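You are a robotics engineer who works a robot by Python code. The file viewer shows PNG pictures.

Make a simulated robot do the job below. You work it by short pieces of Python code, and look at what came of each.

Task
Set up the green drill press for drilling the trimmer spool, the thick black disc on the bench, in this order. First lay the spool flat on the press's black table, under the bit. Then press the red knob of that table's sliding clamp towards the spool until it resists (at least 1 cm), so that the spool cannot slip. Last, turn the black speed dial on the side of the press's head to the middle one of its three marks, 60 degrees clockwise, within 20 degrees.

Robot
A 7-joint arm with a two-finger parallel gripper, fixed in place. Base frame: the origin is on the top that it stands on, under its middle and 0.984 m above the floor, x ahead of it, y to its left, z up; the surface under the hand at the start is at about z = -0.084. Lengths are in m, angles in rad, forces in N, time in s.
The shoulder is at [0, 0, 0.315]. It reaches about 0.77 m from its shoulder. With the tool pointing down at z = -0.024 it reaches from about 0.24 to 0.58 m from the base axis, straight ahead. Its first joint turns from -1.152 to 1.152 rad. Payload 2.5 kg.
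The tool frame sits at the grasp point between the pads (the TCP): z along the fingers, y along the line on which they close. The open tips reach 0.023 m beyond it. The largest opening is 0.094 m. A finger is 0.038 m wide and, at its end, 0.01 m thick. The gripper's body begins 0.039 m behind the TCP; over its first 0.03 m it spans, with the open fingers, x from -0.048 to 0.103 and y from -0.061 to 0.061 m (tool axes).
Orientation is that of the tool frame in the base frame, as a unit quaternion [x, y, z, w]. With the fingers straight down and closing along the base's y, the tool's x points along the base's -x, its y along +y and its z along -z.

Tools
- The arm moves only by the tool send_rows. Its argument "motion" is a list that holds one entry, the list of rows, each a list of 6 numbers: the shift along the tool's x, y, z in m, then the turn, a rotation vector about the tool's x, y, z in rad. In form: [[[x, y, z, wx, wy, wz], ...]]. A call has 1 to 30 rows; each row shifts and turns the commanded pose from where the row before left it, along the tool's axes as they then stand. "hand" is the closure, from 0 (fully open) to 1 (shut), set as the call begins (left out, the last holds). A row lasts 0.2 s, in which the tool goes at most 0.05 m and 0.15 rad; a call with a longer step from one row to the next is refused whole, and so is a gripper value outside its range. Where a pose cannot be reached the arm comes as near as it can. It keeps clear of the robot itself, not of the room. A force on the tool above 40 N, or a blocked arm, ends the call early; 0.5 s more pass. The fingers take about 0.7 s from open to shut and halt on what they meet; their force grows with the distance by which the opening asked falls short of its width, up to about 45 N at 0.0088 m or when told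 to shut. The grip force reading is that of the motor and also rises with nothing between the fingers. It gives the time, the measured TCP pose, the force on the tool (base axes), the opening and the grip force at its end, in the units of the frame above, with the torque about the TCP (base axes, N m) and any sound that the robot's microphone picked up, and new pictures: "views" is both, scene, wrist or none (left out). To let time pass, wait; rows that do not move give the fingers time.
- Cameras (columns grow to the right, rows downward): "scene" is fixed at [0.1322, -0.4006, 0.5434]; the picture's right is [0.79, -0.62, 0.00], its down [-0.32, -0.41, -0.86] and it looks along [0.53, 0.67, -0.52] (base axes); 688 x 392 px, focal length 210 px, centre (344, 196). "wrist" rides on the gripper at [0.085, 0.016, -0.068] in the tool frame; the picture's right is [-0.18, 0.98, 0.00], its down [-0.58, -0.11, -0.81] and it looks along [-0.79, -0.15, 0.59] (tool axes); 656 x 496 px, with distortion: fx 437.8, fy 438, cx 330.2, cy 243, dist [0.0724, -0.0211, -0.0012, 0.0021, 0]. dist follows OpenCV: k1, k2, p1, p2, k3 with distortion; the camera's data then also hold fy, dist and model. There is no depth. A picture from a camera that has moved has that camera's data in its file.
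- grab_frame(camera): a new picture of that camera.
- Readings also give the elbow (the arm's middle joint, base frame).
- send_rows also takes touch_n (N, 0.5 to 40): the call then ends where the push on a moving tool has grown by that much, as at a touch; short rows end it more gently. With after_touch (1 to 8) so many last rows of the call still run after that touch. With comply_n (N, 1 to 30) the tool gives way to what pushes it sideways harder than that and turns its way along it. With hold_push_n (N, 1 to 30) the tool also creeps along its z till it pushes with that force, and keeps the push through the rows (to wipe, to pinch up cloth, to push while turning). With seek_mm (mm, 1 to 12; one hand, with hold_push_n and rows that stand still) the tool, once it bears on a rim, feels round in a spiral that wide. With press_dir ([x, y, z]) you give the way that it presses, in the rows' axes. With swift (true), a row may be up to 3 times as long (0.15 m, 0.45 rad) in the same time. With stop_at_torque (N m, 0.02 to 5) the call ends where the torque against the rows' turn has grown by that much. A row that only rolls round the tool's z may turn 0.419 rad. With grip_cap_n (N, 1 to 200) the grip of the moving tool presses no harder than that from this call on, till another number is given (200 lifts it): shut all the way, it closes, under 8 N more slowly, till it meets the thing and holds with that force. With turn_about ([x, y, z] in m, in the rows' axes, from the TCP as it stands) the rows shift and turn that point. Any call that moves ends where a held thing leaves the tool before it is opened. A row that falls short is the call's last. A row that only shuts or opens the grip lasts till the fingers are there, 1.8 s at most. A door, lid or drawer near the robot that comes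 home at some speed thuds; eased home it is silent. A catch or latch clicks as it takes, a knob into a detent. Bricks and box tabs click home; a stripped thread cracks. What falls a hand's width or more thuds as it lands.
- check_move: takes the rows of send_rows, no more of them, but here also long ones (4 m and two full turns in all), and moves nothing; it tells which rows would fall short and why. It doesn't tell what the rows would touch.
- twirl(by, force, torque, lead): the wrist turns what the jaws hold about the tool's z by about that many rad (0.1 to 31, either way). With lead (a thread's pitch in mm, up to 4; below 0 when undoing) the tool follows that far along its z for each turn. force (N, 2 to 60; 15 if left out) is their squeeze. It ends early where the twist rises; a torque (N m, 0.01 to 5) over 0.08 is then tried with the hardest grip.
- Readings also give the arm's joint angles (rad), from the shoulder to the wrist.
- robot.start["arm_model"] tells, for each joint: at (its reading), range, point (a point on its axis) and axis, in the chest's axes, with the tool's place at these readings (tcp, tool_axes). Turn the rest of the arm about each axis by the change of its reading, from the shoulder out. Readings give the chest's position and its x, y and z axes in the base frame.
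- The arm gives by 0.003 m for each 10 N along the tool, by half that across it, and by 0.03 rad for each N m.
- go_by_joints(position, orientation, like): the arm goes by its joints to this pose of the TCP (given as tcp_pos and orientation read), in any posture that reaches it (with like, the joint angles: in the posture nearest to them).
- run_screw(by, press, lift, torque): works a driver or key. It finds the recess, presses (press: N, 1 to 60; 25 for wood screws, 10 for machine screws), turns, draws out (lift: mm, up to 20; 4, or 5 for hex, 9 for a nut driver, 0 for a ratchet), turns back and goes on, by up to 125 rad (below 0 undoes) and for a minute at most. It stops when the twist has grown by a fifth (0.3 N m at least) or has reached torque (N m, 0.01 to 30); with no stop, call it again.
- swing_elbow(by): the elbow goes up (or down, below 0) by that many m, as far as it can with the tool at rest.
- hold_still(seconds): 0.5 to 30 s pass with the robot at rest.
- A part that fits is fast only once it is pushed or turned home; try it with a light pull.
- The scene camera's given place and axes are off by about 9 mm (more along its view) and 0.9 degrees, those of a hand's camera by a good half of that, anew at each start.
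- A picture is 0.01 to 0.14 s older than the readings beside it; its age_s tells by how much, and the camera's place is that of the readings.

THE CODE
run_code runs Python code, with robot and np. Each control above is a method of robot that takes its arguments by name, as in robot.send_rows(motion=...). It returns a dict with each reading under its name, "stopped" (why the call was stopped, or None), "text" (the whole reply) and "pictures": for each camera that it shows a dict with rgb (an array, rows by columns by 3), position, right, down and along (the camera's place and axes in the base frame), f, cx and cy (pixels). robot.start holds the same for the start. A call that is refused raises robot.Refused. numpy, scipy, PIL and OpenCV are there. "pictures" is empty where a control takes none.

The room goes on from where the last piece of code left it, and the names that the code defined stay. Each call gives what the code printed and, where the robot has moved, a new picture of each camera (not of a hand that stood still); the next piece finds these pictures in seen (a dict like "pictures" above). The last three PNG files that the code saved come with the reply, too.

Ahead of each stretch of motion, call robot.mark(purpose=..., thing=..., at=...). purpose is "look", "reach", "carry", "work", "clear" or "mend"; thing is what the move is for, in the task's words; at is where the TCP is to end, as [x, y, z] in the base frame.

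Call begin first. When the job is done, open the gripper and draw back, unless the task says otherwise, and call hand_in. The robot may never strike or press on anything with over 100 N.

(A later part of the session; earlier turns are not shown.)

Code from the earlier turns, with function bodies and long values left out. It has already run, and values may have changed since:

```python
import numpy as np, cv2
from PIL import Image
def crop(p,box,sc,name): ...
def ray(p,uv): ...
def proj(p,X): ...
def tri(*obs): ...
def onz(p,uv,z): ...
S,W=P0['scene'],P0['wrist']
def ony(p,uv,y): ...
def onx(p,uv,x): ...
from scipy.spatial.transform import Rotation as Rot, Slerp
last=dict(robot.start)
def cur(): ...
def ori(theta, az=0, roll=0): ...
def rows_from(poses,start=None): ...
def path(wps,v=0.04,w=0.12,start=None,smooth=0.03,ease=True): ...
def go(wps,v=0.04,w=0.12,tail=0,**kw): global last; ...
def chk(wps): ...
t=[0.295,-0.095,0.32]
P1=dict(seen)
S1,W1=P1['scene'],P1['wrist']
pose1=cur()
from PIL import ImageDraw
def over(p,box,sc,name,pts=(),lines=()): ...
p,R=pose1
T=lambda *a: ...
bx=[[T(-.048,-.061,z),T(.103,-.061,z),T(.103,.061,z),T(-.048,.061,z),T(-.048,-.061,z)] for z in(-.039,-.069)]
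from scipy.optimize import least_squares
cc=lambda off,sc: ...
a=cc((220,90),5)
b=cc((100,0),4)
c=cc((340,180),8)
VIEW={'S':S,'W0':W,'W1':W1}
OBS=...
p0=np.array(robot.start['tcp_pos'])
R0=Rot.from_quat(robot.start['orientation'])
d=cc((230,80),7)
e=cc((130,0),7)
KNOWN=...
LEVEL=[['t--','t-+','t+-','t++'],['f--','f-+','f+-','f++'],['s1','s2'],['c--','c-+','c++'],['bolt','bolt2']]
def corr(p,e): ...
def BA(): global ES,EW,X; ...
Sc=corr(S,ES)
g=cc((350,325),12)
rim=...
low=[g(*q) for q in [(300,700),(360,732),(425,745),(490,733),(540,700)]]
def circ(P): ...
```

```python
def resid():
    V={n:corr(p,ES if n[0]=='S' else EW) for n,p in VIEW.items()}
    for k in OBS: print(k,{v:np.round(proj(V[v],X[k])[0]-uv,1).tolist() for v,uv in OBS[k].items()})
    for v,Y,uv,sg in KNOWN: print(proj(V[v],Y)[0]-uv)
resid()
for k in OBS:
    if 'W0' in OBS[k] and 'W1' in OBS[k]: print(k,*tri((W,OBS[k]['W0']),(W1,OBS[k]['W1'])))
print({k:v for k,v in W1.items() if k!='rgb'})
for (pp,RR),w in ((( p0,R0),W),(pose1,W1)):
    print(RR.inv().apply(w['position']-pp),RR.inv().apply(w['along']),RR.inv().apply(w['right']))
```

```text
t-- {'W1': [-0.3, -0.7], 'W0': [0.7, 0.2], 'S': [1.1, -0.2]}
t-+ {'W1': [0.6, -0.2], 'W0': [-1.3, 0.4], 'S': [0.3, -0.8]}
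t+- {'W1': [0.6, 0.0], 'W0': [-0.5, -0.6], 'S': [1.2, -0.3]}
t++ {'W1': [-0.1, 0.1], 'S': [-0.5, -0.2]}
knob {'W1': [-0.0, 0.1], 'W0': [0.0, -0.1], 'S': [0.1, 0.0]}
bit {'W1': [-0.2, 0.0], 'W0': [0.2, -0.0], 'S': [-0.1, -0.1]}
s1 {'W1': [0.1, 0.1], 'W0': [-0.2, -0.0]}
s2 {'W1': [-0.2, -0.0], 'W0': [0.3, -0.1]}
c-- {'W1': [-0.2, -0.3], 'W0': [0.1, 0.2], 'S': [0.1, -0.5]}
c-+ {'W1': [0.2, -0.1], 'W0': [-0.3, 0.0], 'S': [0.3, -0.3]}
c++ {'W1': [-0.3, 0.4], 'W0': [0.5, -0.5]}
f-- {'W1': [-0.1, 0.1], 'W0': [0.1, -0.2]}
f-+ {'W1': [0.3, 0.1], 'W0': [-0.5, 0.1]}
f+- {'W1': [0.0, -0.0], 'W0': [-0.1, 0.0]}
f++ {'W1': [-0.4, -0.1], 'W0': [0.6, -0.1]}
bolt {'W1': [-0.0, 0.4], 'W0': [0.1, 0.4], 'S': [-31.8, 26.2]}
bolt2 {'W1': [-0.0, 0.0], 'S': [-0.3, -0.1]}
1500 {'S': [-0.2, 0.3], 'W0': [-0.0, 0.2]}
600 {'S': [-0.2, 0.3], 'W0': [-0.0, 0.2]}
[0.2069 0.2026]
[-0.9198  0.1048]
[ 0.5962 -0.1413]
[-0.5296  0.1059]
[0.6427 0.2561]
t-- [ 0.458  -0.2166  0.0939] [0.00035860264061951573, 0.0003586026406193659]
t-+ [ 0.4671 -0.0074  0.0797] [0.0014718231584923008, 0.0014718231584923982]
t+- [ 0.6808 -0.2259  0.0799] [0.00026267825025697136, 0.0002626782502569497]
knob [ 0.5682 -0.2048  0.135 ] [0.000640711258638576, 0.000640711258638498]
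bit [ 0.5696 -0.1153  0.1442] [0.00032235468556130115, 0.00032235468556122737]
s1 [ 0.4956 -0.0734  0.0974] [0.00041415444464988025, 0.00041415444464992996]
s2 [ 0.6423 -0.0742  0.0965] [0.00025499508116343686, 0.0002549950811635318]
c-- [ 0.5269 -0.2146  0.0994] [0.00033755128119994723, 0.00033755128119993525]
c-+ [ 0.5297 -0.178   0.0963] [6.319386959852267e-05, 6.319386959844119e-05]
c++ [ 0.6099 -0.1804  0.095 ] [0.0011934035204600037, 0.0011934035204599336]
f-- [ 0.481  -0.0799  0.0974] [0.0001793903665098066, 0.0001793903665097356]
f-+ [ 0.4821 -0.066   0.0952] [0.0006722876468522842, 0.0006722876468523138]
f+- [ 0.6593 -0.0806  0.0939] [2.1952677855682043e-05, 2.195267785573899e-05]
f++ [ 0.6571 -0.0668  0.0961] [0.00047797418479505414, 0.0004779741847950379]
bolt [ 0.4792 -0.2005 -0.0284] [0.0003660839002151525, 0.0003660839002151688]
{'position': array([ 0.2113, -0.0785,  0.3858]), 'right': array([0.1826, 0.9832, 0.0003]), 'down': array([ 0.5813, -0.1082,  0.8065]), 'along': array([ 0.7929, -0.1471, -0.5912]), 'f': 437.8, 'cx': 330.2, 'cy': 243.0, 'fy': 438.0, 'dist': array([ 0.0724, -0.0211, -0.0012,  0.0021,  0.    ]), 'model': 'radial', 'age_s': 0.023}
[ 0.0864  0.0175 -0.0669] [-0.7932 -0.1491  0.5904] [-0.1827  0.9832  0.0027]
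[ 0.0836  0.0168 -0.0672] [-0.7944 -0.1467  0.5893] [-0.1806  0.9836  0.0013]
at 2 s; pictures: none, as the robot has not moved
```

```python
OBS['bolt']['S']=(398.5,296.2)
BA()
Sc=corr(S,ES)
for z in(-.059,-.054,-.049):
    cn,rr,sd=circ([onz(Sc,q,z) for q in rim]);print(z,cn,rr,sd,[round(float(np.linalg.norm(onz(Sc,q,-.084)[:2]-cn)),4) for q in low])
S1c=corr(S1,ES);W1c=corr(W1,EW)
p,R=pose1
def tool_y(uv,y):
    o,dd=ray(S1c,uv);o=R.inv().apply(o-p);dd=R.inv().apply(dd);return o+dd*(y-o[1])/dd[1]
print('cam box')
for uv in [(182,727),(225,655),(130,612),(85,690),(78,640),(125,570)]: print(tool_y(d(*uv),-0.003),tool_y(d(*uv),0.035))
print('body')
for uv in [(592,628),(760,578),(592,742),(762,690),(597,828),(770,695),(770,760)]: print(tool_y(d(*uv),-0.05))
print('finger')
for uv in [(660,1043),(775,992),(655,890),(783,845),(650,810),(785,765)]: print(tool_y(d(*uv),-0.058))
def wtool_y(uv,y):
    o,dd=ray(W1c,uv);o=R.inv().apply(o-p);dd=R.inv().apply(dd);return o+dd*(y-o[1])/dd[1]
print('wrist view finger')
for uv in [(110,131),(178,220),(152,328),(65,335),(50,318)]: print(wtool_y(uv,-.047))
for uv in [(495,68),(479,170),(510,298)]: print(wtool_y(uv,.047))
h=cc((300,60),4)
print('head',[onx(Sc,h(*q),X['1500'][0]) for q in [(207,375),(480,492),(520,240),(210,185)]])
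print('chuck',[onx(Sc,h(*q),X['bit'][0]) for q in [(423,570),(431,505),(436,470)]])
over(W1c,(0,40,656,360),2,'a.png',[],[[T(.019,y,-.03),T(.019,y,.023),T(-.019,y,.023),T(-.019,y,-.03)] for y in(-.047,.047)])
```

```text
cost 13.90550356251686 129 [-0.0033  0.0041  0.0008 -0.0068 -0.0021 -0.0023] [ 0.0008 -0.0003 -0.0004 -0.0071  0.0093  0.0008]
t-- [ 0.4724 -0.2189  0.0807] [0.0035 0.0028 0.0029]
t-+ [ 0.4718 -0.003   0.0803] [0.0033 0.0032 0.0029]
t+- [ 0.6879 -0.2203  0.0805] [0.0048 0.0034 0.0029]
t++ [ 0.6874 -0.0018  0.0804] [0.0053 0.0039 0.0029]
knob [ 0.5785 -0.2023  0.1317] [0.004  0.003  0.0028]
bit [ 0.5791 -0.1114  0.1416] [0.0038 0.0032 0.0027]
s1 [ 0.5034 -0.0692  0.0944] [0.0034 0.0031 0.0028]
s2 [ 0.6523 -0.0687  0.0945] [0.0041 0.0035 0.0028]
c-- [ 0.54   -0.2143  0.0916] [0.0038 0.0029 0.0028]
c-+ [ 0.5401 -0.1756  0.0915] [0.0037 0.0029 0.0028]
c++ [ 0.6206 -0.1768  0.0915] [0.0043 0.0032 0.0028]
f-- [ 0.4896 -0.0759  0.093 ] [0.0032 0.003  0.0026]
f-+ [ 0.4891 -0.0617  0.093 ] [0.0032 0.0031 0.0026]
f+- [ 0.6684 -0.0751  0.093 ] [0.0041 0.0036 0.0026]
f++ [ 0.6683 -0.0612  0.0931] [0.0041 0.0036 0.0026]
bolt [ 0.4933 -0.2005 -0.0424] [0.0042 0.003  0.0044]
bolt2 [ 0.4911  0.0672 -0.0424] [0.0043 0.0038 0.0045]
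1500 [ 0.5179 -0.092   0.4113] [0.0028 0.0029 0.0021]
600 [ 0.5174 -0.0656  0.3993] [0.0028 0.003  0.0021]
-0.059 [ 0.3421 -0.2828] 0.040142081924912 0.00045801328260568046 [0.0417, 0.0411, 0.0409, 0.0408, 0.0408]
-0.054 [ 0.3403 -0.2838] 0.03980672435813776 0.0004541869185348879 [0.0398, 0.0391, 0.039, 0.0393, 0.0397]
-0.049 [ 0.3385 -0.2848] 0.03947136679136344 0.00045036055446410003 [0.0378, 0.037, 0.0371, 0.0378, 0.0387]
cam box
[ 0.0986 -0.003  -0.0717] [ 0.0901  0.035  -0.0529]
[ 0.0866 -0.003  -0.0853] [ 0.0766  0.035  -0.0681]
[ 0.1031 -0.003  -0.0997] [ 0.0952  0.035  -0.0843]
[ 0.1152 -0.003  -0.0857] [ 0.1089  0.035  -0.0685]
[ 0.114  -0.003  -0.0965] [ 0.1075  0.035  -0.0807]
[ 0.1021 -0.003  -0.1085] [ 0.0941  0.035  -0.0942]
body
[ 0.0234 -0.05   -0.0911]
[-0.0212 -0.05   -0.0914]
[ 0.0255 -0.05   -0.0642]
[-0.0215 -0.05   -0.0627]
[ 0.026  -0.05   -0.0418]
[-0.0238 -0.05   -0.0606]
[-0.0237 -0.05   -0.0427]
finger
[ 0.0174 -0.058   0.0213]
[-0.0188 -0.058   0.0225]
[ 0.0163 -0.058  -0.0249]
[-0.0216 -0.058  -0.0227]
[ 0.0164 -0.058  -0.047 ]
[-0.0223 -0.058  -0.0454]
wrist view finger
[ 0.0223 -0.047   0.0181]
[-0.0132 -0.047   0.0186]
[-0.014  -0.047  -0.0172]
[ 0.0131 -0.047  -0.0308]
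[ 0.018  -0.047  -0.0295]
[0.0131 0.047  0.0323]
[-0.023  0.047  0.033]
[-0.0278  0.047  -0.0101]
head [array([0.5179, 0.0611, 0.3196]), array([ 0.5179, -0.1767,  0.3201]), array([ 0.5179, -0.1696,  0.4538]), array([0.5179, 0.0622, 0.4516])]
chuck [array([ 0.5791, -0.1109,  0.2096]), array([ 0.5791, -0.1078,  0.2614]), array([ 0.5791, -0.1068,  0.2877])]
at 2 s; pictures: a.png
```

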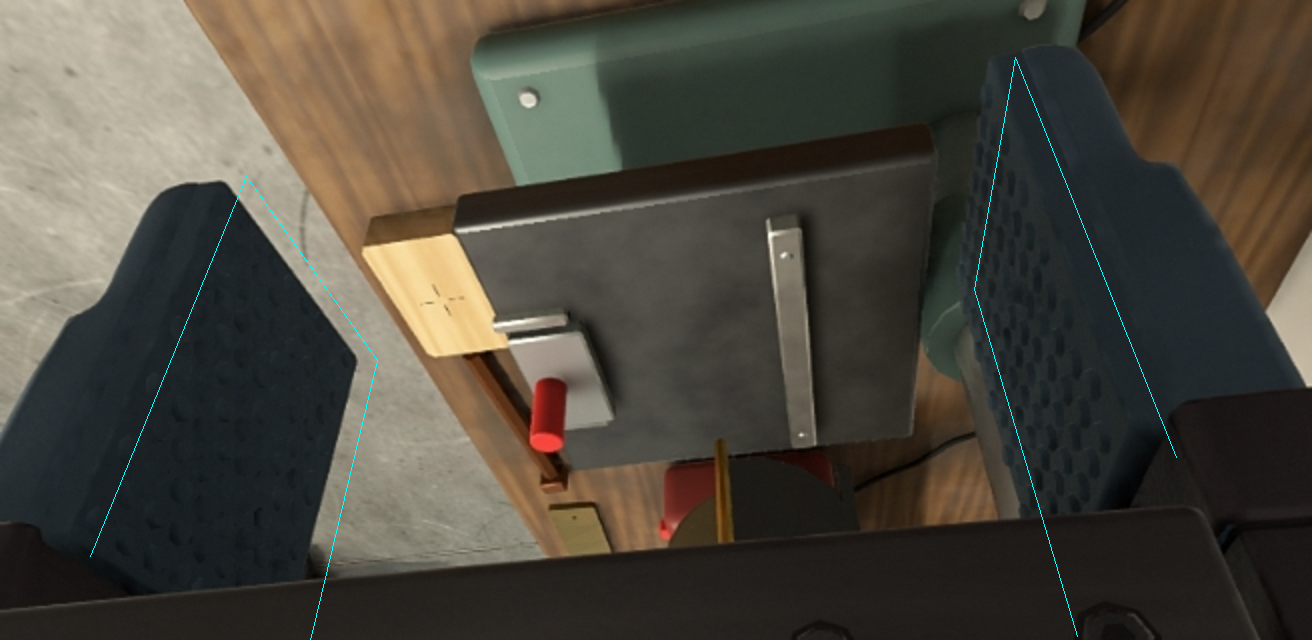

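```python
KNOWN+= [('W1',T(.018,-.047,.023),(111,130),3),('W1',T(-.018,-.047,.023),(178.5,220),3),('W1',T(.018,.047,.023),(495,68),3),('W1',T(-.018,.047,.023),(478,180),3)]
BA()
Sc=corr(S,ES)
print(circ([onz(Sc,q,-.055) for q in rim]))
AM=robot.start['arm_model'];CH=np.array([0,0,0.315])
def fk(q,full=False):
    Rm=np.eye(3);t=np.zeros(3);pts=[]
    for i in range(7):
        ax=np.array(AM['axis'][i]);ax/=np.linalg.norm(ax);pt=np.array(AM['point'][i])
        pts.append(Rm@pt+t+CH)
        Ri=Rot.from_rotvec(ax*(q[i]-AM['at'][i])).as_matrix()
        t=t+Rm@(pt-Ri@pt);Rm=Rm@Ri
    P=Rm@np.array(AM['tcp'])+t+CH;Q=Rot.from_matrix(Rm@np.array(AM['tool_axes']).T)
    return (P,Q,pts) if full else (P,Q)
lim=np.array(AM['range'])
def ik(P,Q,q0,wt=0.003):
    def res(q):
        a,b=fk(q);return np.r_[(a-P)*5,(b.inv()*Q).as_rotvec(),(q-q0)*wt]
    o=least_squares(res,np.clip(q0,lim[:,0]+1e-3,lim[:,1]-1e-3),bounds=(lim[:,0],lim[:,1]));return o.x,np.abs(o.fun[:6]).max()
qn=np.array(last['joint angles']);print(fk(qn)[0])
for nm,P,Q,q0 in [('pre',[.315,-.284,-.012],ori(45),[.6,1.2,-.3,1.5,0,-.7,0]),('place',[.576,-.117,.126],ori(45),[.1,.9,-.3,1.4,0,-.3,0]),('knob',[.576,-.22,.13],ori(45),[.3,.9,-.3,1.4,0,-.3,0]),('dial',[.49,-.092,.385],ori(0),[0,.3,-.3,2,0,-.7,0])]:
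    q,er=ik(np.array(P),Q,np.array(q0));print(nm,q,er,'elbow',fk(q,1)[2][3])
    if nm=='pre': qpre=q
for s_ in np.linspace(0,1,11):
    P,Q,pts=fk(qn+(qpre-qn)*s_,1);print(round(s_,1),P,Q.apply([0,0,1]),'cam',P+Q.apply([.105,.035,-.07]))
crop(S,(230,300,420,392),6,'a.png')
```

```text
cost 15.224275749413392 137 [-0.0033  0.005   0.0023 -0.0035 -0.0026 -0.0029] [ 0.0038 -0.0001  0.0006 -0.0079  0.0085  0.0019]
t-- [ 0.474  -0.2164  0.0804] [0.0024 0.0011 0.0022]
t-+ [ 0.4736 -0.0005  0.0801] [0.0023 0.0014 0.0022]
t+- [ 0.6897 -0.2181  0.0803] [0.004  0.002  0.0022]
t++ [0.6896 0.0005 0.0802] [0.0046 0.0023 0.0023]
knob [ 0.5802 -0.2     0.1314] [0.0031 0.0014 0.0022]
bit [ 0.5807 -0.109   0.1415] [0.0029 0.0014 0.0021]
s1 [ 0.5051 -0.0667  0.0943] [0.0023 0.0012 0.0022]
s2 [ 0.6541 -0.0665  0.0943] [0.0034 0.0019 0.0022]
c-- [ 0.5417 -0.212   0.0912] [0.0028 0.0013 0.0021]
c-+ [ 0.5418 -0.1733  0.0912] [0.0027 0.0012 0.0021]
c++ [ 0.6224 -0.1746  0.0912] [0.0034 0.0017 0.0021]
f-- [ 0.4912 -0.0734  0.0929] [0.0021 0.0012 0.0019]
f-+ [ 0.4908 -0.0592  0.0928] [0.0021 0.0012 0.0019]
f+- [ 0.6702 -0.0728  0.0929] [0.0033 0.0019 0.0019]
f++ [ 0.6702 -0.0589  0.093 ] [0.0033 0.002  0.0019]
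bolt [ 0.4949 -0.198  -0.0426] [0.0033 0.0014 0.004 ]
bolt2 [ 0.4932  0.0697 -0.0427] [0.0035 0.0024 0.0041]
1500 [ 0.5196 -0.0898  0.4109] [0.002  0.0015 0.0015]
600 [ 0.5191 -0.0633  0.3989] [0.002  0.0015 0.0015]
(array([ 0.3421, -0.2815]), np.float64(0.0398453964629453), np.float64(0.0004696587514643699))
[ 0.2945 -0.096   0.3182]
pre [ 0.6868  1.2178 -0.3044  1.8673 -0.9829 -0.9634  0.3068] 1.6905333111983603e-05 elbow [ 0.2195 -0.1905  0.3942]
place [ 0.4574  0.9863  0.2998  1.5085 -0.2637 -0.0799 -0.115 ] 2.2933073013545295e-05 elbow [ 0.241  -0.1096  0.4588]
knob [ 0.1417  1.1155 -0.5185  1.3084 -1.3794 -0.5996  1.4313] 6.356710725580376e-05 elbow [ 0.2752 -0.0529  0.4256]
dial [ 0.0766  0.3064 -0.229   2.1273 -0.376  -0.9116  0.3091] 1.0306315766701326e-05 elbow [ 0.115 -0.015  0.593]
0.0 [ 0.2945 -0.096   0.3182] [-0.0015  0.0004 -1.    ] cam [ 0.1895 -0.0612  0.3884]
0.1 [ 0.3189 -0.1426  0.2897] [ 0.0577 -0.1488 -0.9872] cam [ 0.2126 -0.0916  0.3467]
0.2 [ 0.338  -0.1874  0.2617] [ 0.1147 -0.2748 -0.9547] cam [ 0.2302 -0.1266  0.3046]
0.3 [ 0.3525 -0.2279  0.2329] [ 0.176  -0.3685 -0.9128] cam [ 0.2424 -0.1633  0.2623]
0.4 [ 0.3625 -0.2622  0.202 ] [ 0.245  -0.4245 -0.8717] cam [ 0.2493 -0.1986  0.2196]
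0.5 [ 0.3678 -0.2888  0.1683] [ 0.3216 -0.4404 -0.8382] cam [ 0.2513 -0.2296  0.1759]
0.6 [ 0.3681 -0.3067  0.1317] [ 0.4031 -0.4161 -0.815 ] cam [ 0.2483 -0.2537  0.1313]
0.7 [ 0.363  -0.315   0.0933] [ 0.4855 -0.3539 -0.7994] cam [ 0.2406 -0.2689  0.0862]
0.8 [ 0.3521 -0.3137  0.055 ] [ 0.565  -0.2582 -0.7836] cam [ 0.2282 -0.2736  0.0417]
0.9 [ 0.3359 -0.303   0.019 ] [ 0.6391 -0.1365 -0.7569] cam [ 0.2115 -0.2669 -0.0001]
1.0 [ 0.315 -0.284 -0.012] [ 0.7071 -0.     -0.7071] cam [ 0.1913 -0.249  -0.0368]
at 2 s; pictures: a.png
```

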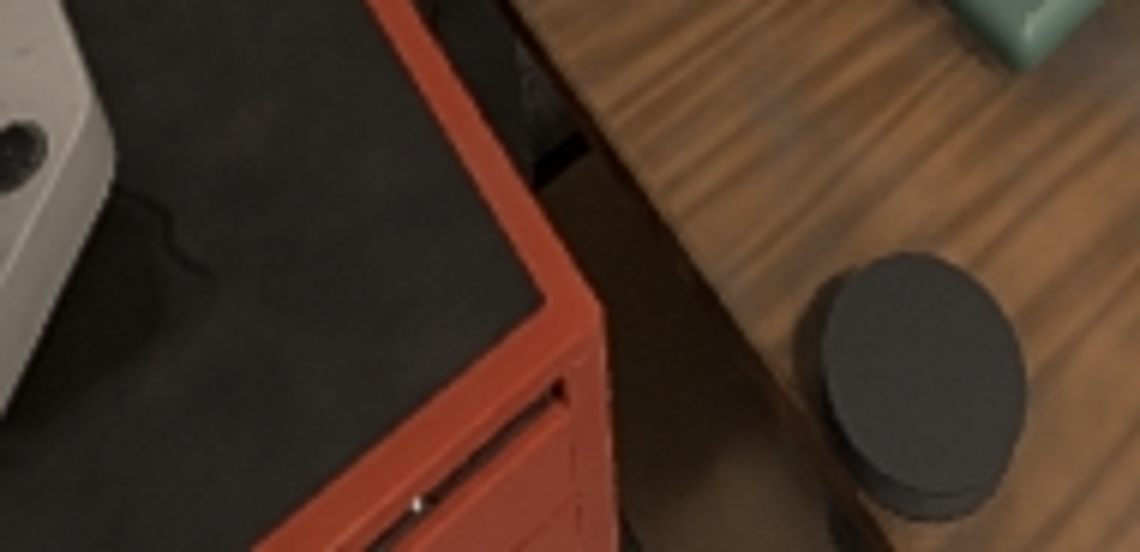

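```python
TH=40
Pp=np.array([.305,-.282,-.015])
qpre,er=ik(Pp,ori(TH),np.array([.75,1.2,-.15,1.8,-.9,-.9,.3]));print(qpre,er)
for s_ in np.linspace(.6,1,9):
    P,Q,pts=fk(qn+(qpre-qn)*s_,1);print(round(s_,2),P,'cam',P+Q.apply([.11,.04,-.075]))
robot.mark(purpose='reach',thing='trimmer spool',at=[0.337,-0.282,-0.039])
last=robot.go_by_joints(position=Pp.tolist(),orientation=ori(TH).as_quat().tolist(),like=qpre.tolist());print(last['text'])
```

```text
[ 0.8106  1.2374 -0.214   1.8815 -0.9832 -1.0177  0.1782] 1.76898599235674e-06
0.6 [ 0.3605 -0.3097  0.1218] cam [ 0.2325 -0.2557  0.1223]
0.65 [ 0.3576 -0.3146  0.1023] cam [ 0.2282 -0.2641  0.0986]
0.7 [ 0.3534 -0.3169  0.0829] cam [ 0.2229 -0.2699  0.0749]
0.75 [ 0.348  -0.3167  0.0638] cam [ 0.2167 -0.2728  0.0514]
0.8 [ 0.3414 -0.3141  0.0453] cam [ 0.2097 -0.2726  0.0285]
0.85 [ 0.3336 -0.3091  0.0279] cam [ 0.2021 -0.2694  0.0065]
0.9 [ 0.3249 -0.3019  0.0119] cam [ 0.194  -0.2632 -0.0143]
0.95 [ 0.3153 -0.2928 -0.0025] cam [ 0.1855 -0.254  -0.0336]
1.0 [ 0.305 -0.282 -0.015] cam [ 0.1768 -0.242  -0.0511]
time: 5.4
tcp_pos: [0.305, -0.2822, -0.0147]
orientation: [0.001, 0.906, -0.001, 0.423]
force: [0.0, -0.3, 0.7]
torque: [0.03, 0.01, -0.02]
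grip_width: 0.0942
gripper_force: 0.0
joint angles: [0.82, 1.234, -0.201, 1.883, -0.981, -1.009, 0.169]
elbow: [0.193, -0.2196, 0.3883]
chest position: [-0.0003, 0.0002, 0.3147]
chest axes: [[1.0, 0.0, 0.0], [0.0, 1.0, 0.0], [0.0, 0.0, 1.0]]
at 5 s; pictures: scene, wrist
```

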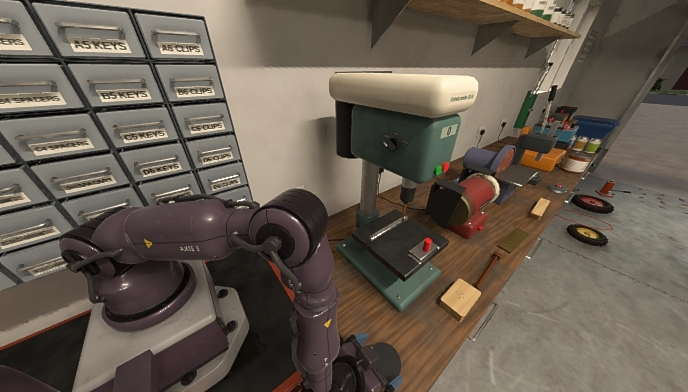

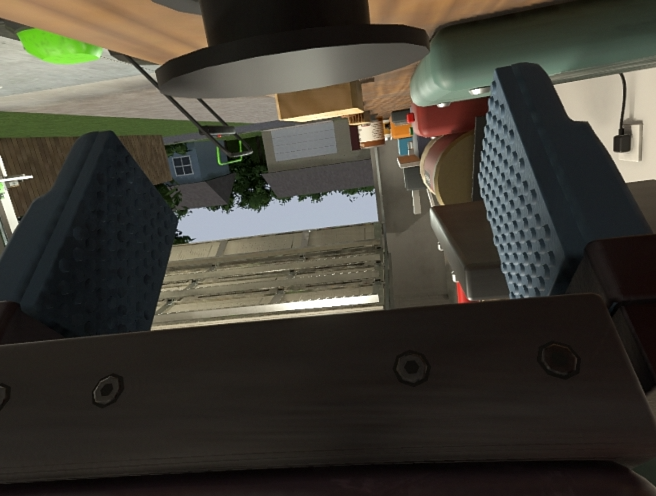

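```python
P2=dict(seen);S2,W2=P2['scene'],P2['wrist'];pose2=cur()
def cropg(p,box,sc,name,gam=0.55):
    a=(255*(np.asarray(p['rgb'])/255.)**gam).astype('uint8')
    im=Image.fromarray(a).crop(box);im.resize((im.width*sc,im.height*sc),Image.BICUBIC).save(name)
cropg(W2,(130,0,450,130),4,'a.png')
cropg(S2,(300,315,420,392),10,'b.png')
cropg(W2,(400,60,540,310),5,'c.png',0.8)
W2c=corr(W2,EW)
for k in ('bolt','t--','knob'):print(k,proj(W2c,X[k]))
```

```text
bolt [[485.0626 101.3633]]
t-- [[472.442  303.6354]]
knob [[471.92   309.3364]]
at 5 s; pictures: a.png, b.png, c.png
```

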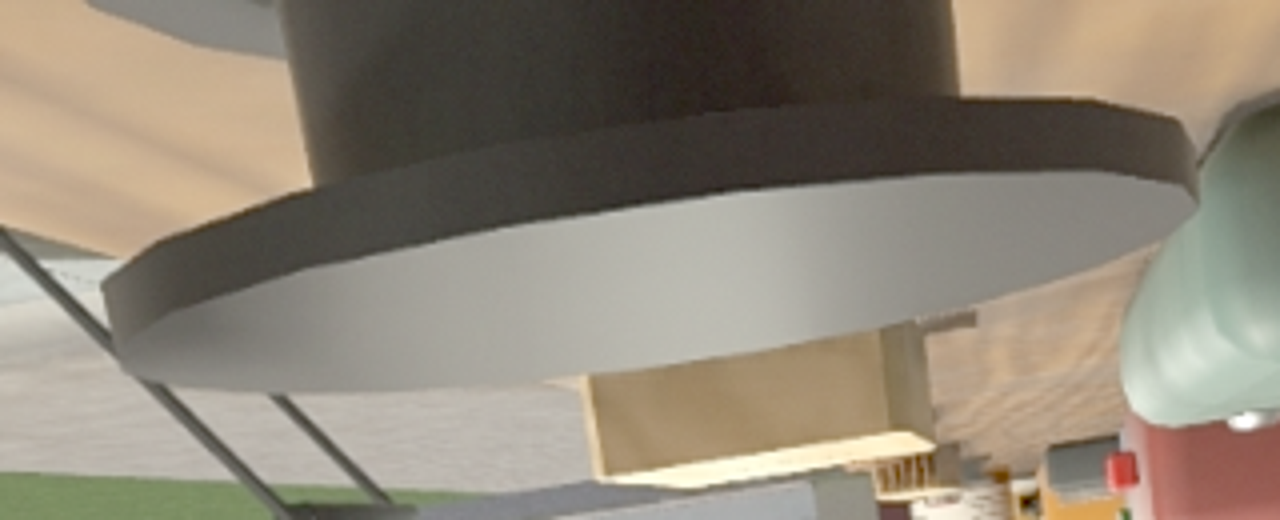

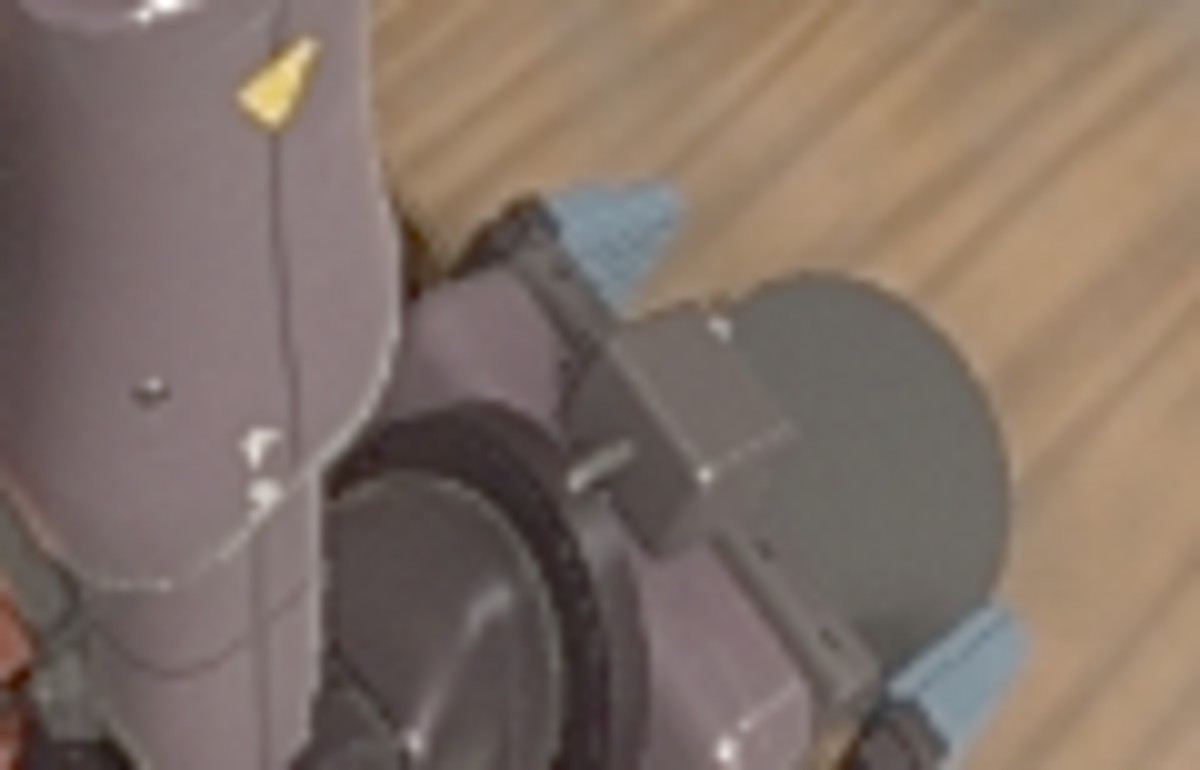

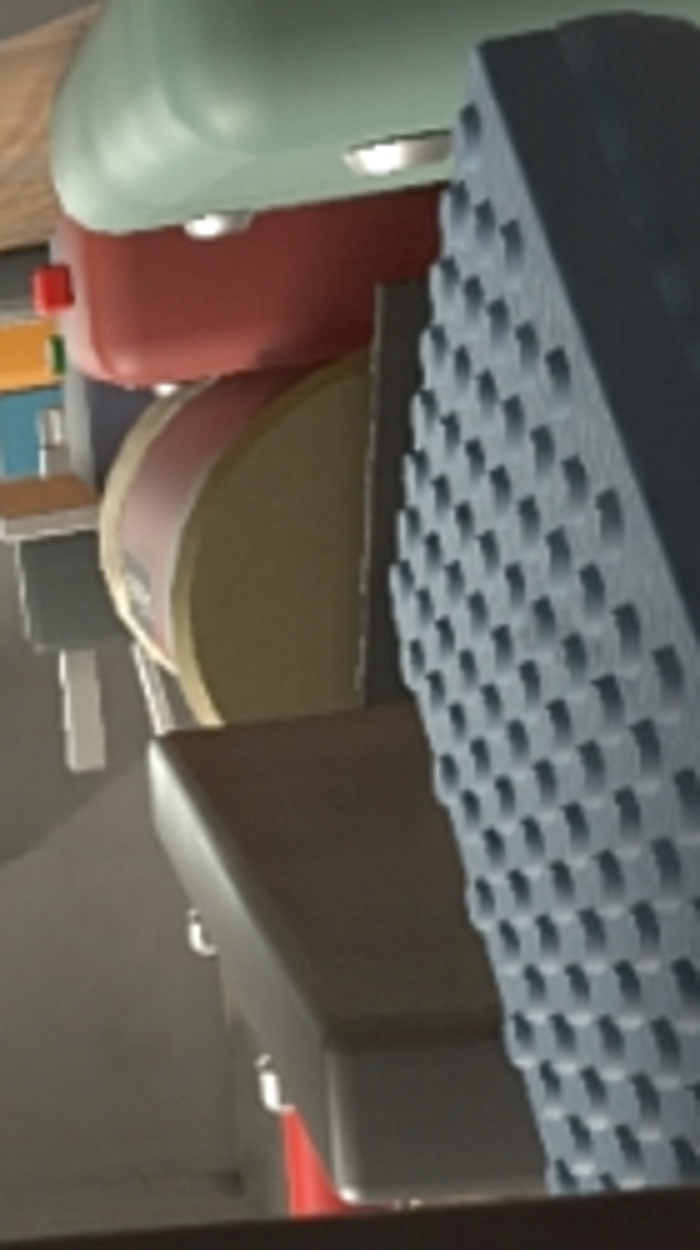

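```python
VIEW['W2']=W2
k2=cc((400,60),5);a2=cc((130,0),4)
OBS['bolt']['W2']=k2(400,168);OBS['t--']['W2']=k2(340,1200);OBS['t+-']['W2']=k2(152,822)
OBS['bolt3']={'W2':k2(217,236),'S':c(729,708)};LEVEL[-1]=['bolt','bolt2','bolt3']
RIM={'S':rim,'W2':[a2(*q) for q in [(118,358),(170,318),(300,270),(450,236),(600,208),(760,188),(950,173),(1100,172),(1180,184),(1197,200),(1150,240),(1000,294),(900,322),(750,352),(590,375),(400,391),(280,393),(170,386)]]}
from scipy.spatial import cKDTree
def rimres(V,cir,pts):
    an=np.linspace(0,2*np.pi,361);C=proj(V,np.c_[cir[0]+cir[3]*np.cos(an),cir[1]+cir[3]*np.sin(an),np.full(361,cir[2])])
    out=[]
    A=C[:-1];D=C[1:]-A
    for q in pts:
        t=np.clip(((q-A)*D).sum(1)/(D*D).sum(1),0,1);E=q-(A+t[:,None]*D);i=np.argmin((E*E).sum(1))
        out.append(np.linalg.norm(E[i])*np.sign(D[i,0]*E[i,1]-D[i,1]*E[i,0]))
    return np.array(out)
def BA(show=None):
    global ES,EW,X,CIR,VC
    ks=list(OBS);wn=[n for n in VIEW if n[0]=='W'];n0=16+6*len(wn)
    x0=np.r_[ES,EW,[.342,-.282,-.055,.039],np.zeros(6*len(wn)),np.concatenate([tri(*[(corr(VIEW[v],ES if v[0]=='S' else EW),uv) for v,uv in OBS[k].items()])[0] for k in ks])]
    def views(x):
        V={n:corr(p,x[:6] if n[0]=='S' else x[6:12]) for n,p in VIEW.items()};V0=dict(V)
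        for i,n in enumerate(wn): V[n]=corr(V[n],x[16+6*i:22+6*i])
        return V,V0
    def res(x):
        V,V0=views(x)
        Xs={k:x[n0+3*i:n0+3+3*i] for i,k in enumerate(ks)}
        r=[x[:3]/[.006,.006,.009],x[3:6]/.01,x[6:9]/.0035,x[9:12]/.006,x[16:n0]/np.tile([.001]*3+[.002]*3,len(wn))]
        for k in ks:
            for v,uv in OBS[k].items(): r.append((proj(V[v],Xs[k])[0]-uv)/(1.4 if k[0]=='t' else .7))
        for v,Y,uv,sg in KNOWN: r.append((proj(V0[v],Y)[0]-uv)/sg)
        for L in LEVEL:
            z=np.array([Xs[k][2] for k in L]);r.append((z-z.mean())/.0005)
        for v,pts in RIM.items(): r.append(rimres(V[v],x[12:16],np.array(pts))/.7)
        return np.concatenate(r)
    o=least_squares(res,x0,loss='soft_l1',f_scale=2,x_scale=.003,max_nfev=30);ES,EW=o.x[:6],o.x[6:12];CIR=o.x[12:16];VC=views(o.x)[0]
    sd=np.sqrt(np.diag(np.linalg.inv(o.jac.T@o.jac)))
    X={k:o.x[n0+3*i:n0+3+3*i] for i,k in enumerate(ks)}
    print('cost',o.cost,len(o.fun),ES,EW,'\nspool',CIR,sd[12:16])
    for i,k in enumerate(ks):
        if show is None or k in show: print(k,X[k],sd[n0+3*i:n0+3+3*i],{v:np.round(proj(VC[v],X[k])[0]-uv,1).tolist() for v,uv in OBS[k].items()})
BA()
p,R=pose2;S2c=corr(S2,ES)
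blk=[[T(-.048,-.016,-.039),T(-.048,.016,-.039),T(-.048,.016,-.062),T(-.048,-.016,-.062),T(-.048,-.016,-.039)]]+[[T(.019,y,-.03),T(.019,y,.023),T(-.019,y,.023),T(-.019,y,-.03)] for y in(-.047,.047)]
S2g=dict(S2c);S2g['rgb']=255*(S2c['rgb']/255.)**.55
over(S2g,(300,315,420,392),10,'a.png',[],blk)
```

```text
cost 14.188229068218487 196 [-0.0028  0.004   0.0004 -0.0079 -0.0022 -0.0029] [ 0.0043  0.0004  0.0003 -0.0048  0.0045  0.0043] 
spool [ 0.3408 -0.2848 -0.0554  0.0396] [0.0016 0.001  0.0011 0.0004]
t-- [ 0.4742 -0.2191  0.0771] [0.0017 0.0014 0.0012] {'W1': [-0.6, -0.7], 'W0': [0.4, 0.2], 'S': [0.7, 0.6], 'W2': [0.3, -1.0]}
t-+ [ 0.475  -0.0009  0.0769] [0.0018 0.0016 0.0014] {'W1': [0.4, -0.3], 'W0': [-0.9, 0.6], 'S': [0.0, -0.9]}
t+- [ 0.692  -0.2211  0.0767] [0.0029 0.0021 0.0013] {'W1': [1.1, 0.3], 'W0': [-0.2, -0.3], 'S': [1.5, 0.4], 'W2': [0.0, 2.0]}
t++ [ 0.6919 -0.001   0.0769] [0.0039 0.0024 0.0014] {'W1': [-0.0, 0.1], 'S': [-0.2, 0.0]}
knob [ 0.5807 -0.2022  0.1292] [0.0025 0.0016 0.002 ] {'W1': [0.1, 0.2], 'W0': [-0.1, -0.0], 'S': [-0.1, 0.4]}
bit [ 0.5816 -0.1107  0.1393] [0.0025 0.0014 0.002 ] {'W1': [-0.1, 0.0], 'W0': [0.1, 0.1], 'S': [-0.2, 0.1]}
s1 [ 0.5059 -0.0678  0.0917] [0.0021 0.0013 0.0022] {'W1': [0.1, 0.0], 'W0': [-0.1, 0.0]}
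s2 [ 0.6554 -0.0683  0.0918] [0.003  0.0017 0.0023] {'W1': [-0.1, -0.0], 'W0': [0.2, -0.0]}
c-- [ 0.5421 -0.2143  0.0885] [0.0021 0.0015 0.0018] {'W1': [-0.1, -0.2], 'W0': [0.1, 0.3], 'S': [-0.2, 0.0]}
c-+ [ 0.5424 -0.1753  0.0885] [0.0021 0.0014 0.0018] {'W1': [0.3, -0.1], 'W0': [-0.3, 0.1], 'S': [0.1, 0.1]}
c++ [ 0.6233 -0.1769  0.0885] [0.0026 0.0017 0.0018] {'W1': [-0.3, 0.4], 'W0': [0.4, -0.5]}
f-- [ 0.4919 -0.0745  0.0904] [0.0019 0.0013 0.002 ] {'W1': [-0.1, 0.1], 'W0': [0.2, -0.1]}
f-+ [ 0.4916 -0.0603  0.0903] [0.0019 0.0013 0.002 ] {'W1': [0.3, 0.0], 'W0': [-0.4, 0.1]}
f+- [ 0.6715 -0.0748  0.0903] [0.0028 0.0018 0.002 ] {'W1': [0.1, 0.0], 'W0': [-0.2, 0.0]}
f++ [ 0.6715 -0.0608  0.0904] [0.0028 0.0018 0.002 ] {'W1': [-0.3, -0.1], 'W0': [0.5, -0.0]}
bolt [ 0.4957 -0.2004 -0.0477] [0.0017 0.0014 0.0012] {'W1': [-0.1, -0.2], 'W0': [0.2, -0.0], 'S': [0.5, -0.2], 'W2': [0.0, 0.1]}
bolt2 [ 0.4951  0.0701 -0.0476] [0.0019 0.0019 0.0014] {'W1': [-0.0, 0.1], 'S': [-0.3, 0.1]}
1500 [ 0.5201 -0.0909  0.4105] [0.002  0.0014 0.0015] {'S': [-0.1, 0.1], 'W0': [-0.0, 0.1]}
600 [ 0.5197 -0.0643  0.3985] [0.002  0.0014 0.0015] {'S': [-0.1, 0.1], 'W0': [-0.0, 0.1]}
bolt3 [ 0.6628 -0.2014 -0.0475] [0.0041 0.002  0.0013] {'W2': [-0.1, -0.2], 'S': [-0.2, -0.2]}
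at 5 s; pictures: a.png
```

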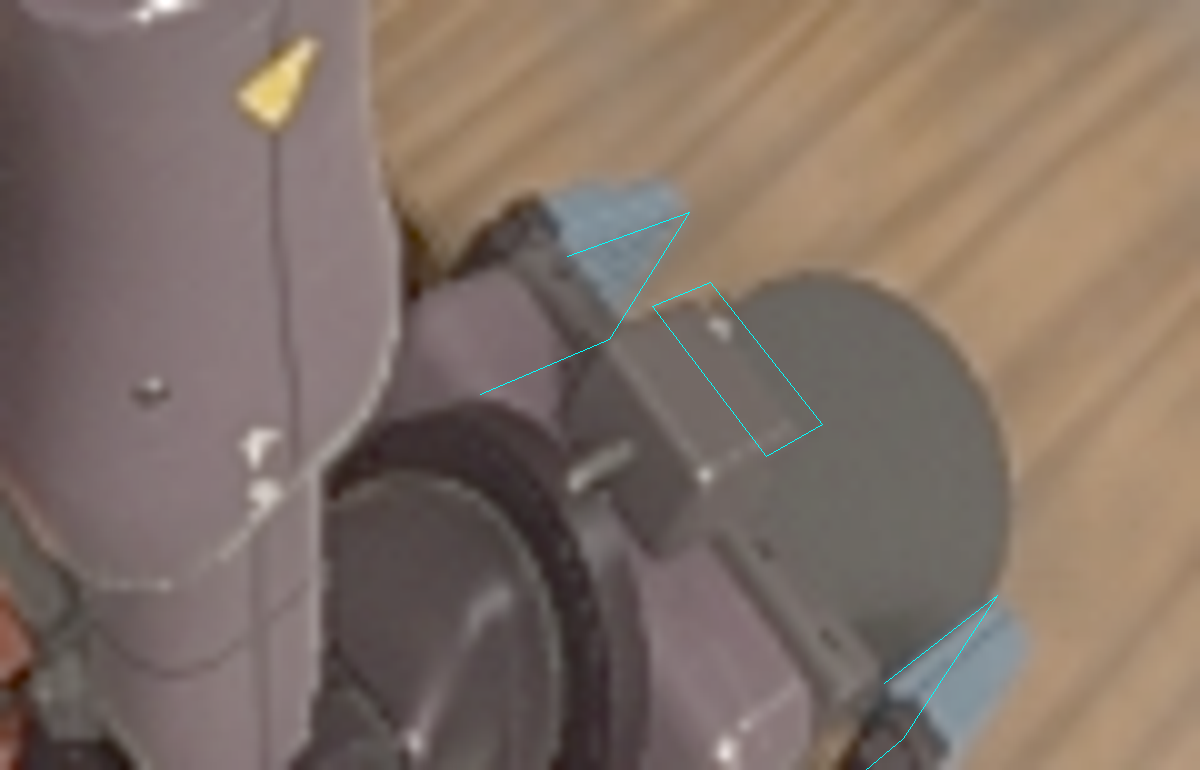

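```python
G=np.array([.3365,-.2848,-.0392])
robot.mark(purpose='reach',thing='trimmer spool',at=G.tolist())
r=go([(G,ori(TH))],v=0.014)
last=robot.send_rows(motion=[[[0.]*6]],hand=1,grip_cap_n=25);print(last['text'])
```

```text
3 rows | time: 6.4
tcp_pos: [0.3361, -0.2848, -0.0408]
orientation: [-0.003, 0.906, 0.0, 0.423]
force: [0.3, 0.0, -0.4]
torque: [-0.03, -0.02, -0.02]
grip_width: 0.0942
gripper_force: 0.1
joint angles: [0.792, 1.323, -0.168, 1.738, -0.962, -0.948, 0.209]
elbow: [0.2062, -0.2154, 0.3629]
joints allow a turn about the tool's z of: [2.967, -4.189]
chest position: [-0.0003, 0.0002, 0.3147]
chest axes: [[1.0, 0.0, 0.0], [0.0, 1.0, 0.0], [0.0, 0.0, 1.0]]
time: 7.6
tcp_pos: [0.336, -0.2847, -0.0407]
orientation: [-0.003, 0.906, 0.0, 0.423]
force: [0.1, -0.2, -0.5]
mean force: [0.13, 0.28, -0.02]
torque: [0.02, -0.01, 0.02]
grip_width: 0.0784
gripper_force: 21.3
joint angles: [0.792, 1.321, -0.168, 1.74, -0.962, -0.948, 0.209]
elbow: [0.2062, -0.2154, 0.3629]
joints allow a turn about the tool's z of: [2.967, -4.189]
chest position: [-0.0003, 0.0002, 0.3147]
chest axes: [[1.0, 0.0, 0.0], [0.0, 1.0, 0.0], [0.0, 0.0, 1.0]]
at 8 s; pictures: scene, wrist
```

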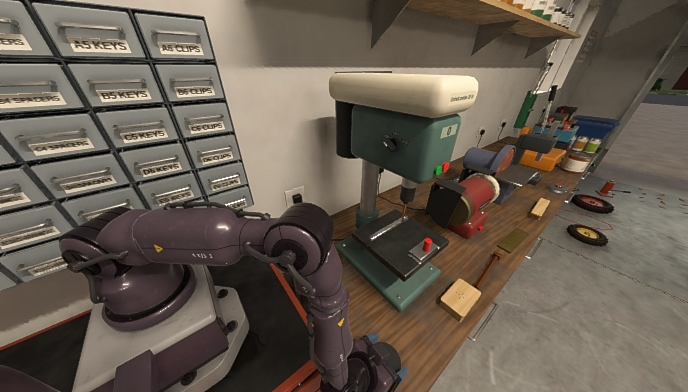

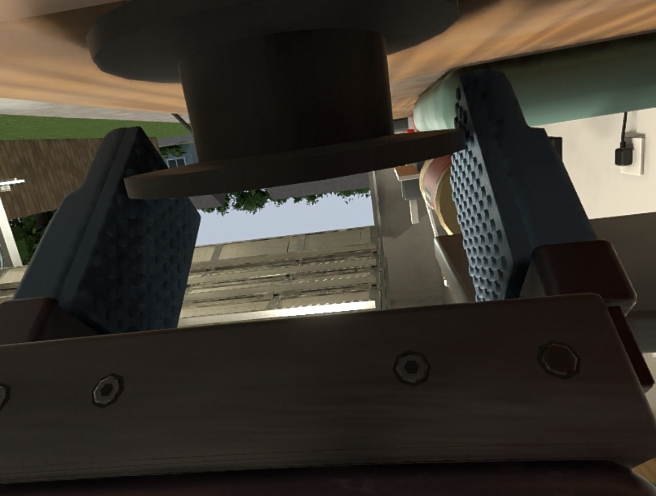

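```python
P3=dict(seen);W3=corr(P3['wrist'],EW);pose3=cur();p,R=pose3
def ring(cx,cy,z,r):
    an=np.linspace(0,2*np.pi,73);return np.c_[cx+r*np.cos(an),cy+r*np.sin(an),np.full(73,z)]
def gam(V,g_=.55):
    q=dict(V);q['rgb']=255*(np.asarray(V['rgb'])/255.)**g_;return q
over(gam(W3),(40,0,560,260),3,'a.png',[],[ring(CIR[0],CIR[1],z,.0397) for z in (CIR[2],-.084)]+[[[.32,CIR[1]+y,-.072],[.36,CIR[1]+y,-.072]] for y in (-.04,.04,.05,-.05)])
print('fence bottom',onx(VC['W1'],a(817,294),X['f--'][0]),onx(VC['W1'],a(890,285),X['f--'][0]))
print('clamp bottom',onx(VC['W1'],a(352,546),X['c-+'][0]))
q=np.array(last['joint angles'])
wps=[([.336,-.283,.02],ori(TH)),([.355,-.24,.11],ori(TH)),([.40,-.16,.145],ori(TH)),([.45,-.125,.145],ori(TH)),([.49,-.121,.142],ori(TH))]
chk(wps)
for P,Q in path(wps+[([.577,-.119,.135],ori(TH)),([.577,-.119,.12],ori(TH))]):
    q,er=ik(P,Q,q,0.01);print(P,q,round(er,4))
```

```text
fence bottom [ 0.4919 -0.0749  0.08  ] [ 0.4919 -0.0617  0.0804]
clamp bottom [ 0.5424 -0.176   0.08  ]
every row is in reach
[ 0.336  -0.2842 -0.0237] [ 0.7876  1.2688 -0.1711  1.7869 -0.9679 -0.9465  0.2154] 0.0
[ 0.336  -0.2833  0.0083] [ 0.7796  1.164  -0.1794  1.8658 -0.9948 -0.9336  0.2454] 0.0
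[ 0.3409 -0.272   0.0431] [ 0.7513  1.044  -0.177   1.9597 -0.9988 -0.9068  0.2675] 0.0
[ 0.3479 -0.256   0.0766] [ 0.7141  0.9241 -0.1684  2.0458 -0.9932 -0.8677  0.2923] 0.0
[ 0.355 -0.24   0.11 ] [ 0.6778  0.8021 -0.1569  2.1173 -0.9963 -0.8161  0.3325] 0.0
[ 0.3723 -0.2093  0.1234] [ 0.5973  0.7433 -0.1288  2.1657 -0.8976 -0.7678  0.3146] 0.0
[ 0.3896 -0.1785  0.1369] [ 0.5112  0.6886 -0.1023  2.1978 -0.7944 -0.7142  0.3011] 0.0
[ 0.4123 -0.1514  0.145 ] [ 0.4229  0.6664 -0.0787  2.184  -0.6912 -0.6541  0.2931] 0.0
[ 0.4432 -0.1298  0.145 ] [ 0.3402  0.6923 -0.061   2.1109 -0.6002 -0.5896  0.2915] 0.0
[ 0.4792 -0.1221  0.1428] [ 0.305   0.7467 -0.0381  1.9835 -0.5783 -0.5102  0.3194] 0.0
[ 0.5167 -0.1204  0.1398] [ 0.2997  0.816  -0.0036  1.8299 -0.5969 -0.4209  0.3598] 0.0
[ 0.5543 -0.1195  0.1368] [ 0.3114  0.895   0.0484  1.6611 -0.6383 -0.3211  0.4012] 0.0
[ 0.577  -0.119   0.1313] [ 0.322   0.9577  0.0865  1.5477 -0.6694 -0.2608  0.4215] 0.0
[ 0.577 -0.119  0.12 ] [ 0.3085  0.9858  0.0675  1.5375 -0.6508 -0.2824  0.4118] 0.0
at 8 s; pictures: scene, wrist, a.png
```

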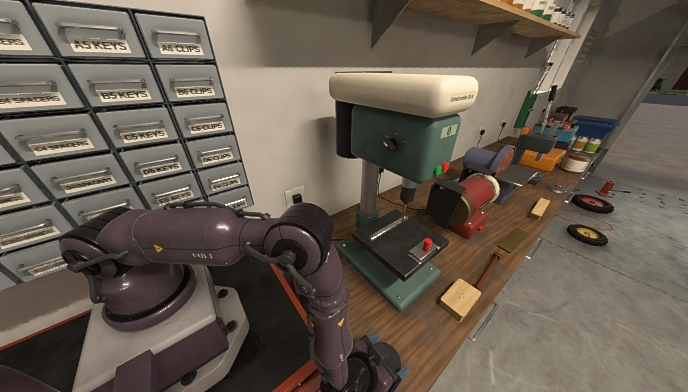

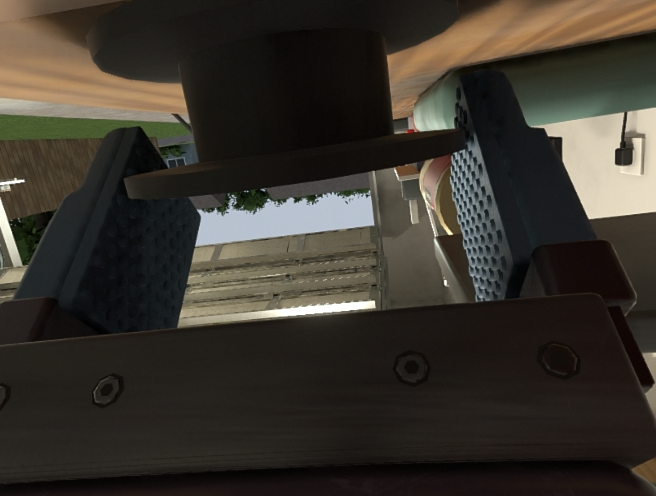

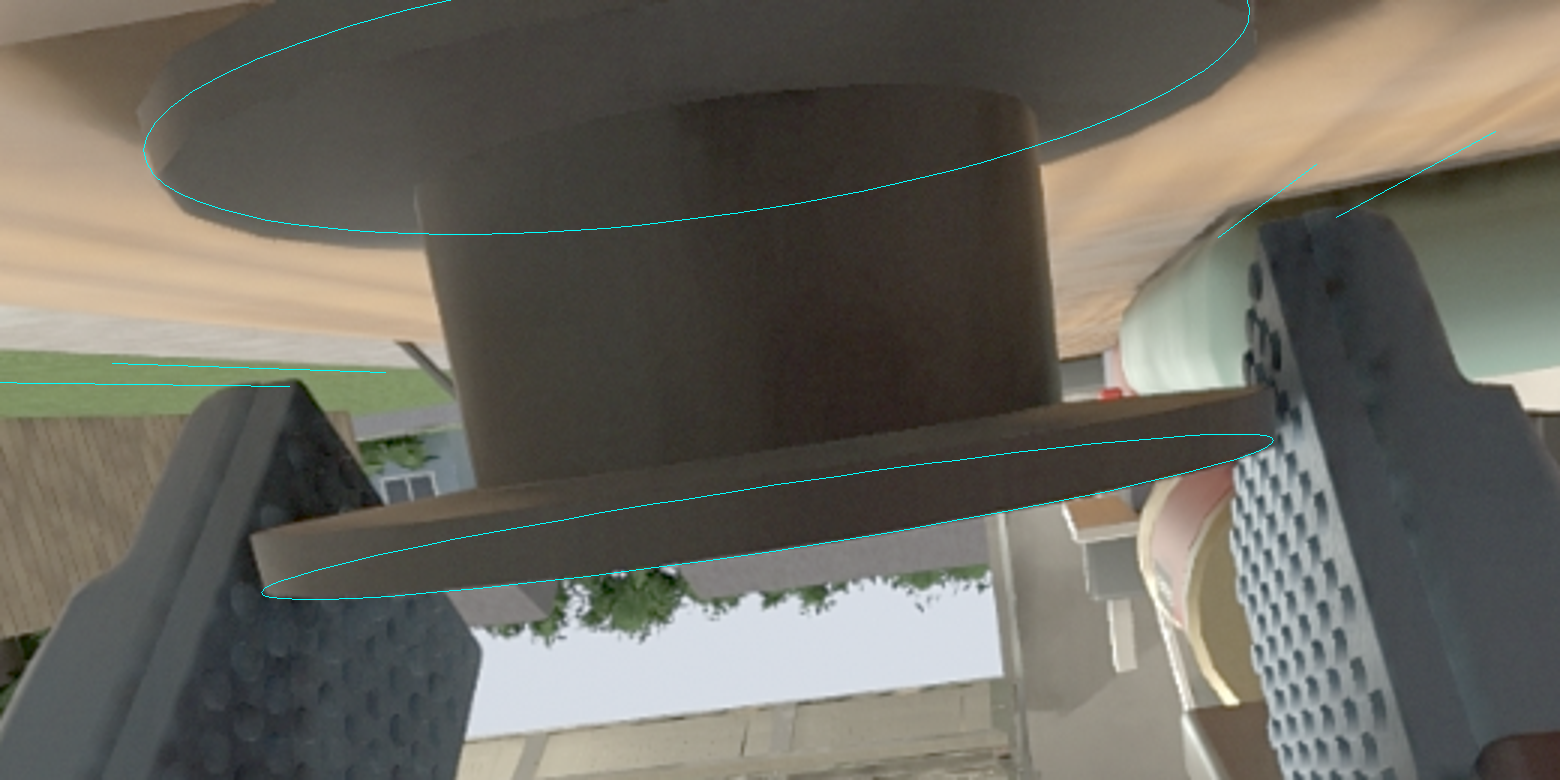

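```python
def chaikin(pts,n=2):
    pts=[np.array(x,float) for x in pts]
    for _ in range(n):
        o=[pts[0]]
        for i in range(len(pts)-1):
            if i>0:o.append(.75*pts[i]+.25*pts[i+1])
            if i<len(pts)-2:o.append(.25*pts[i]+.75*pts[i+1])
        pts=o+[pts[-1]]
    return pts[1:]
robot.mark(purpose='carry',thing='trimmer spool',at=[.577,-.119,.123])
pts=chaikin([cur()[0],[.336,-.284,.05],[.36,-.22,.14],[.41,-.122,.148],[.485,-.12,.142]])
r=go([(x,ori(TH)) for x in pts],v=0.03)
```

```text
15 rows | time: 11.1
tcp_pos: [0.4862, -0.1195, 0.1437]
orientation: [0.002, 0.906, -0.001, 0.422]
force: [0.5, -0.8, -1.5]
torque: [0.01, 0.0, 0.01]
grip_width: 0.0784
gripper_force: 21.9
joint angles: [0.316, 0.756, -0.01, 1.958, -0.557, -0.483, 0.298]
elbow: [0.2129, -0.0711, 0.5156]
joints allow a turn about the tool's z of: [4.363, -4.887]
chest position: [-0.0003, 0.0002, 0.3147]
chest axes: [[1.0, 0.0, 0.0], [0.0, 1.0, 0.0], [0.0, 0.0, 1.0]]
at 11 s; pictures: scene, wrist
```

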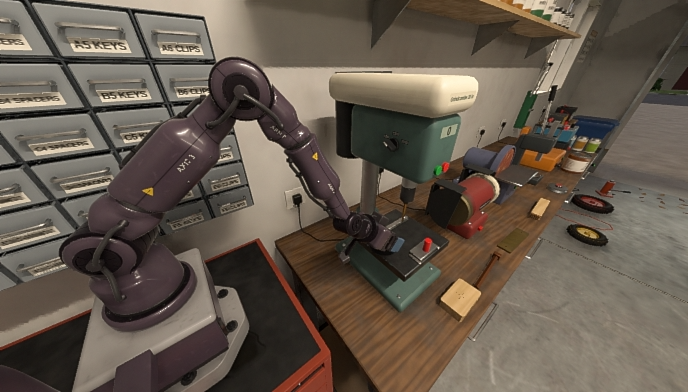

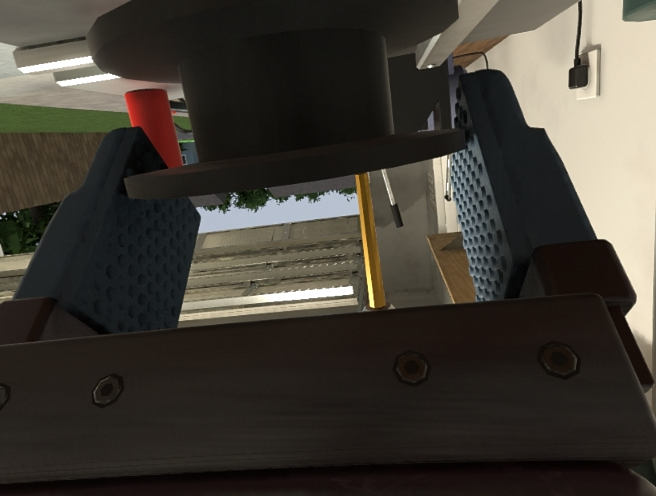

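```python
P4=dict(seen);W4=corr(P4['wrist'],EW);pose4=cur()
def model():
    B=X['bit'];K=X['knob']
    return [[B,B+[0,0,.07]],[X['f--'],X['f+-'],X['f++'],X['f-+']],[X['c--'],X['c-+'],X['c++']],ring(K[0],K[1],.09,.008),ring(K[0],K[1],K[2],.008),[X['t+-'],X['t++']]]
over(gam(W4,.7),(0,0,620,330),3,'a.png',[X['s2']],model())
over(gam(corr(P4['scene'],ES),.7),(320,170,460,290),8,'b.png',[],model())
```

```text
at 11 s; pictures: a.png, b.png
```

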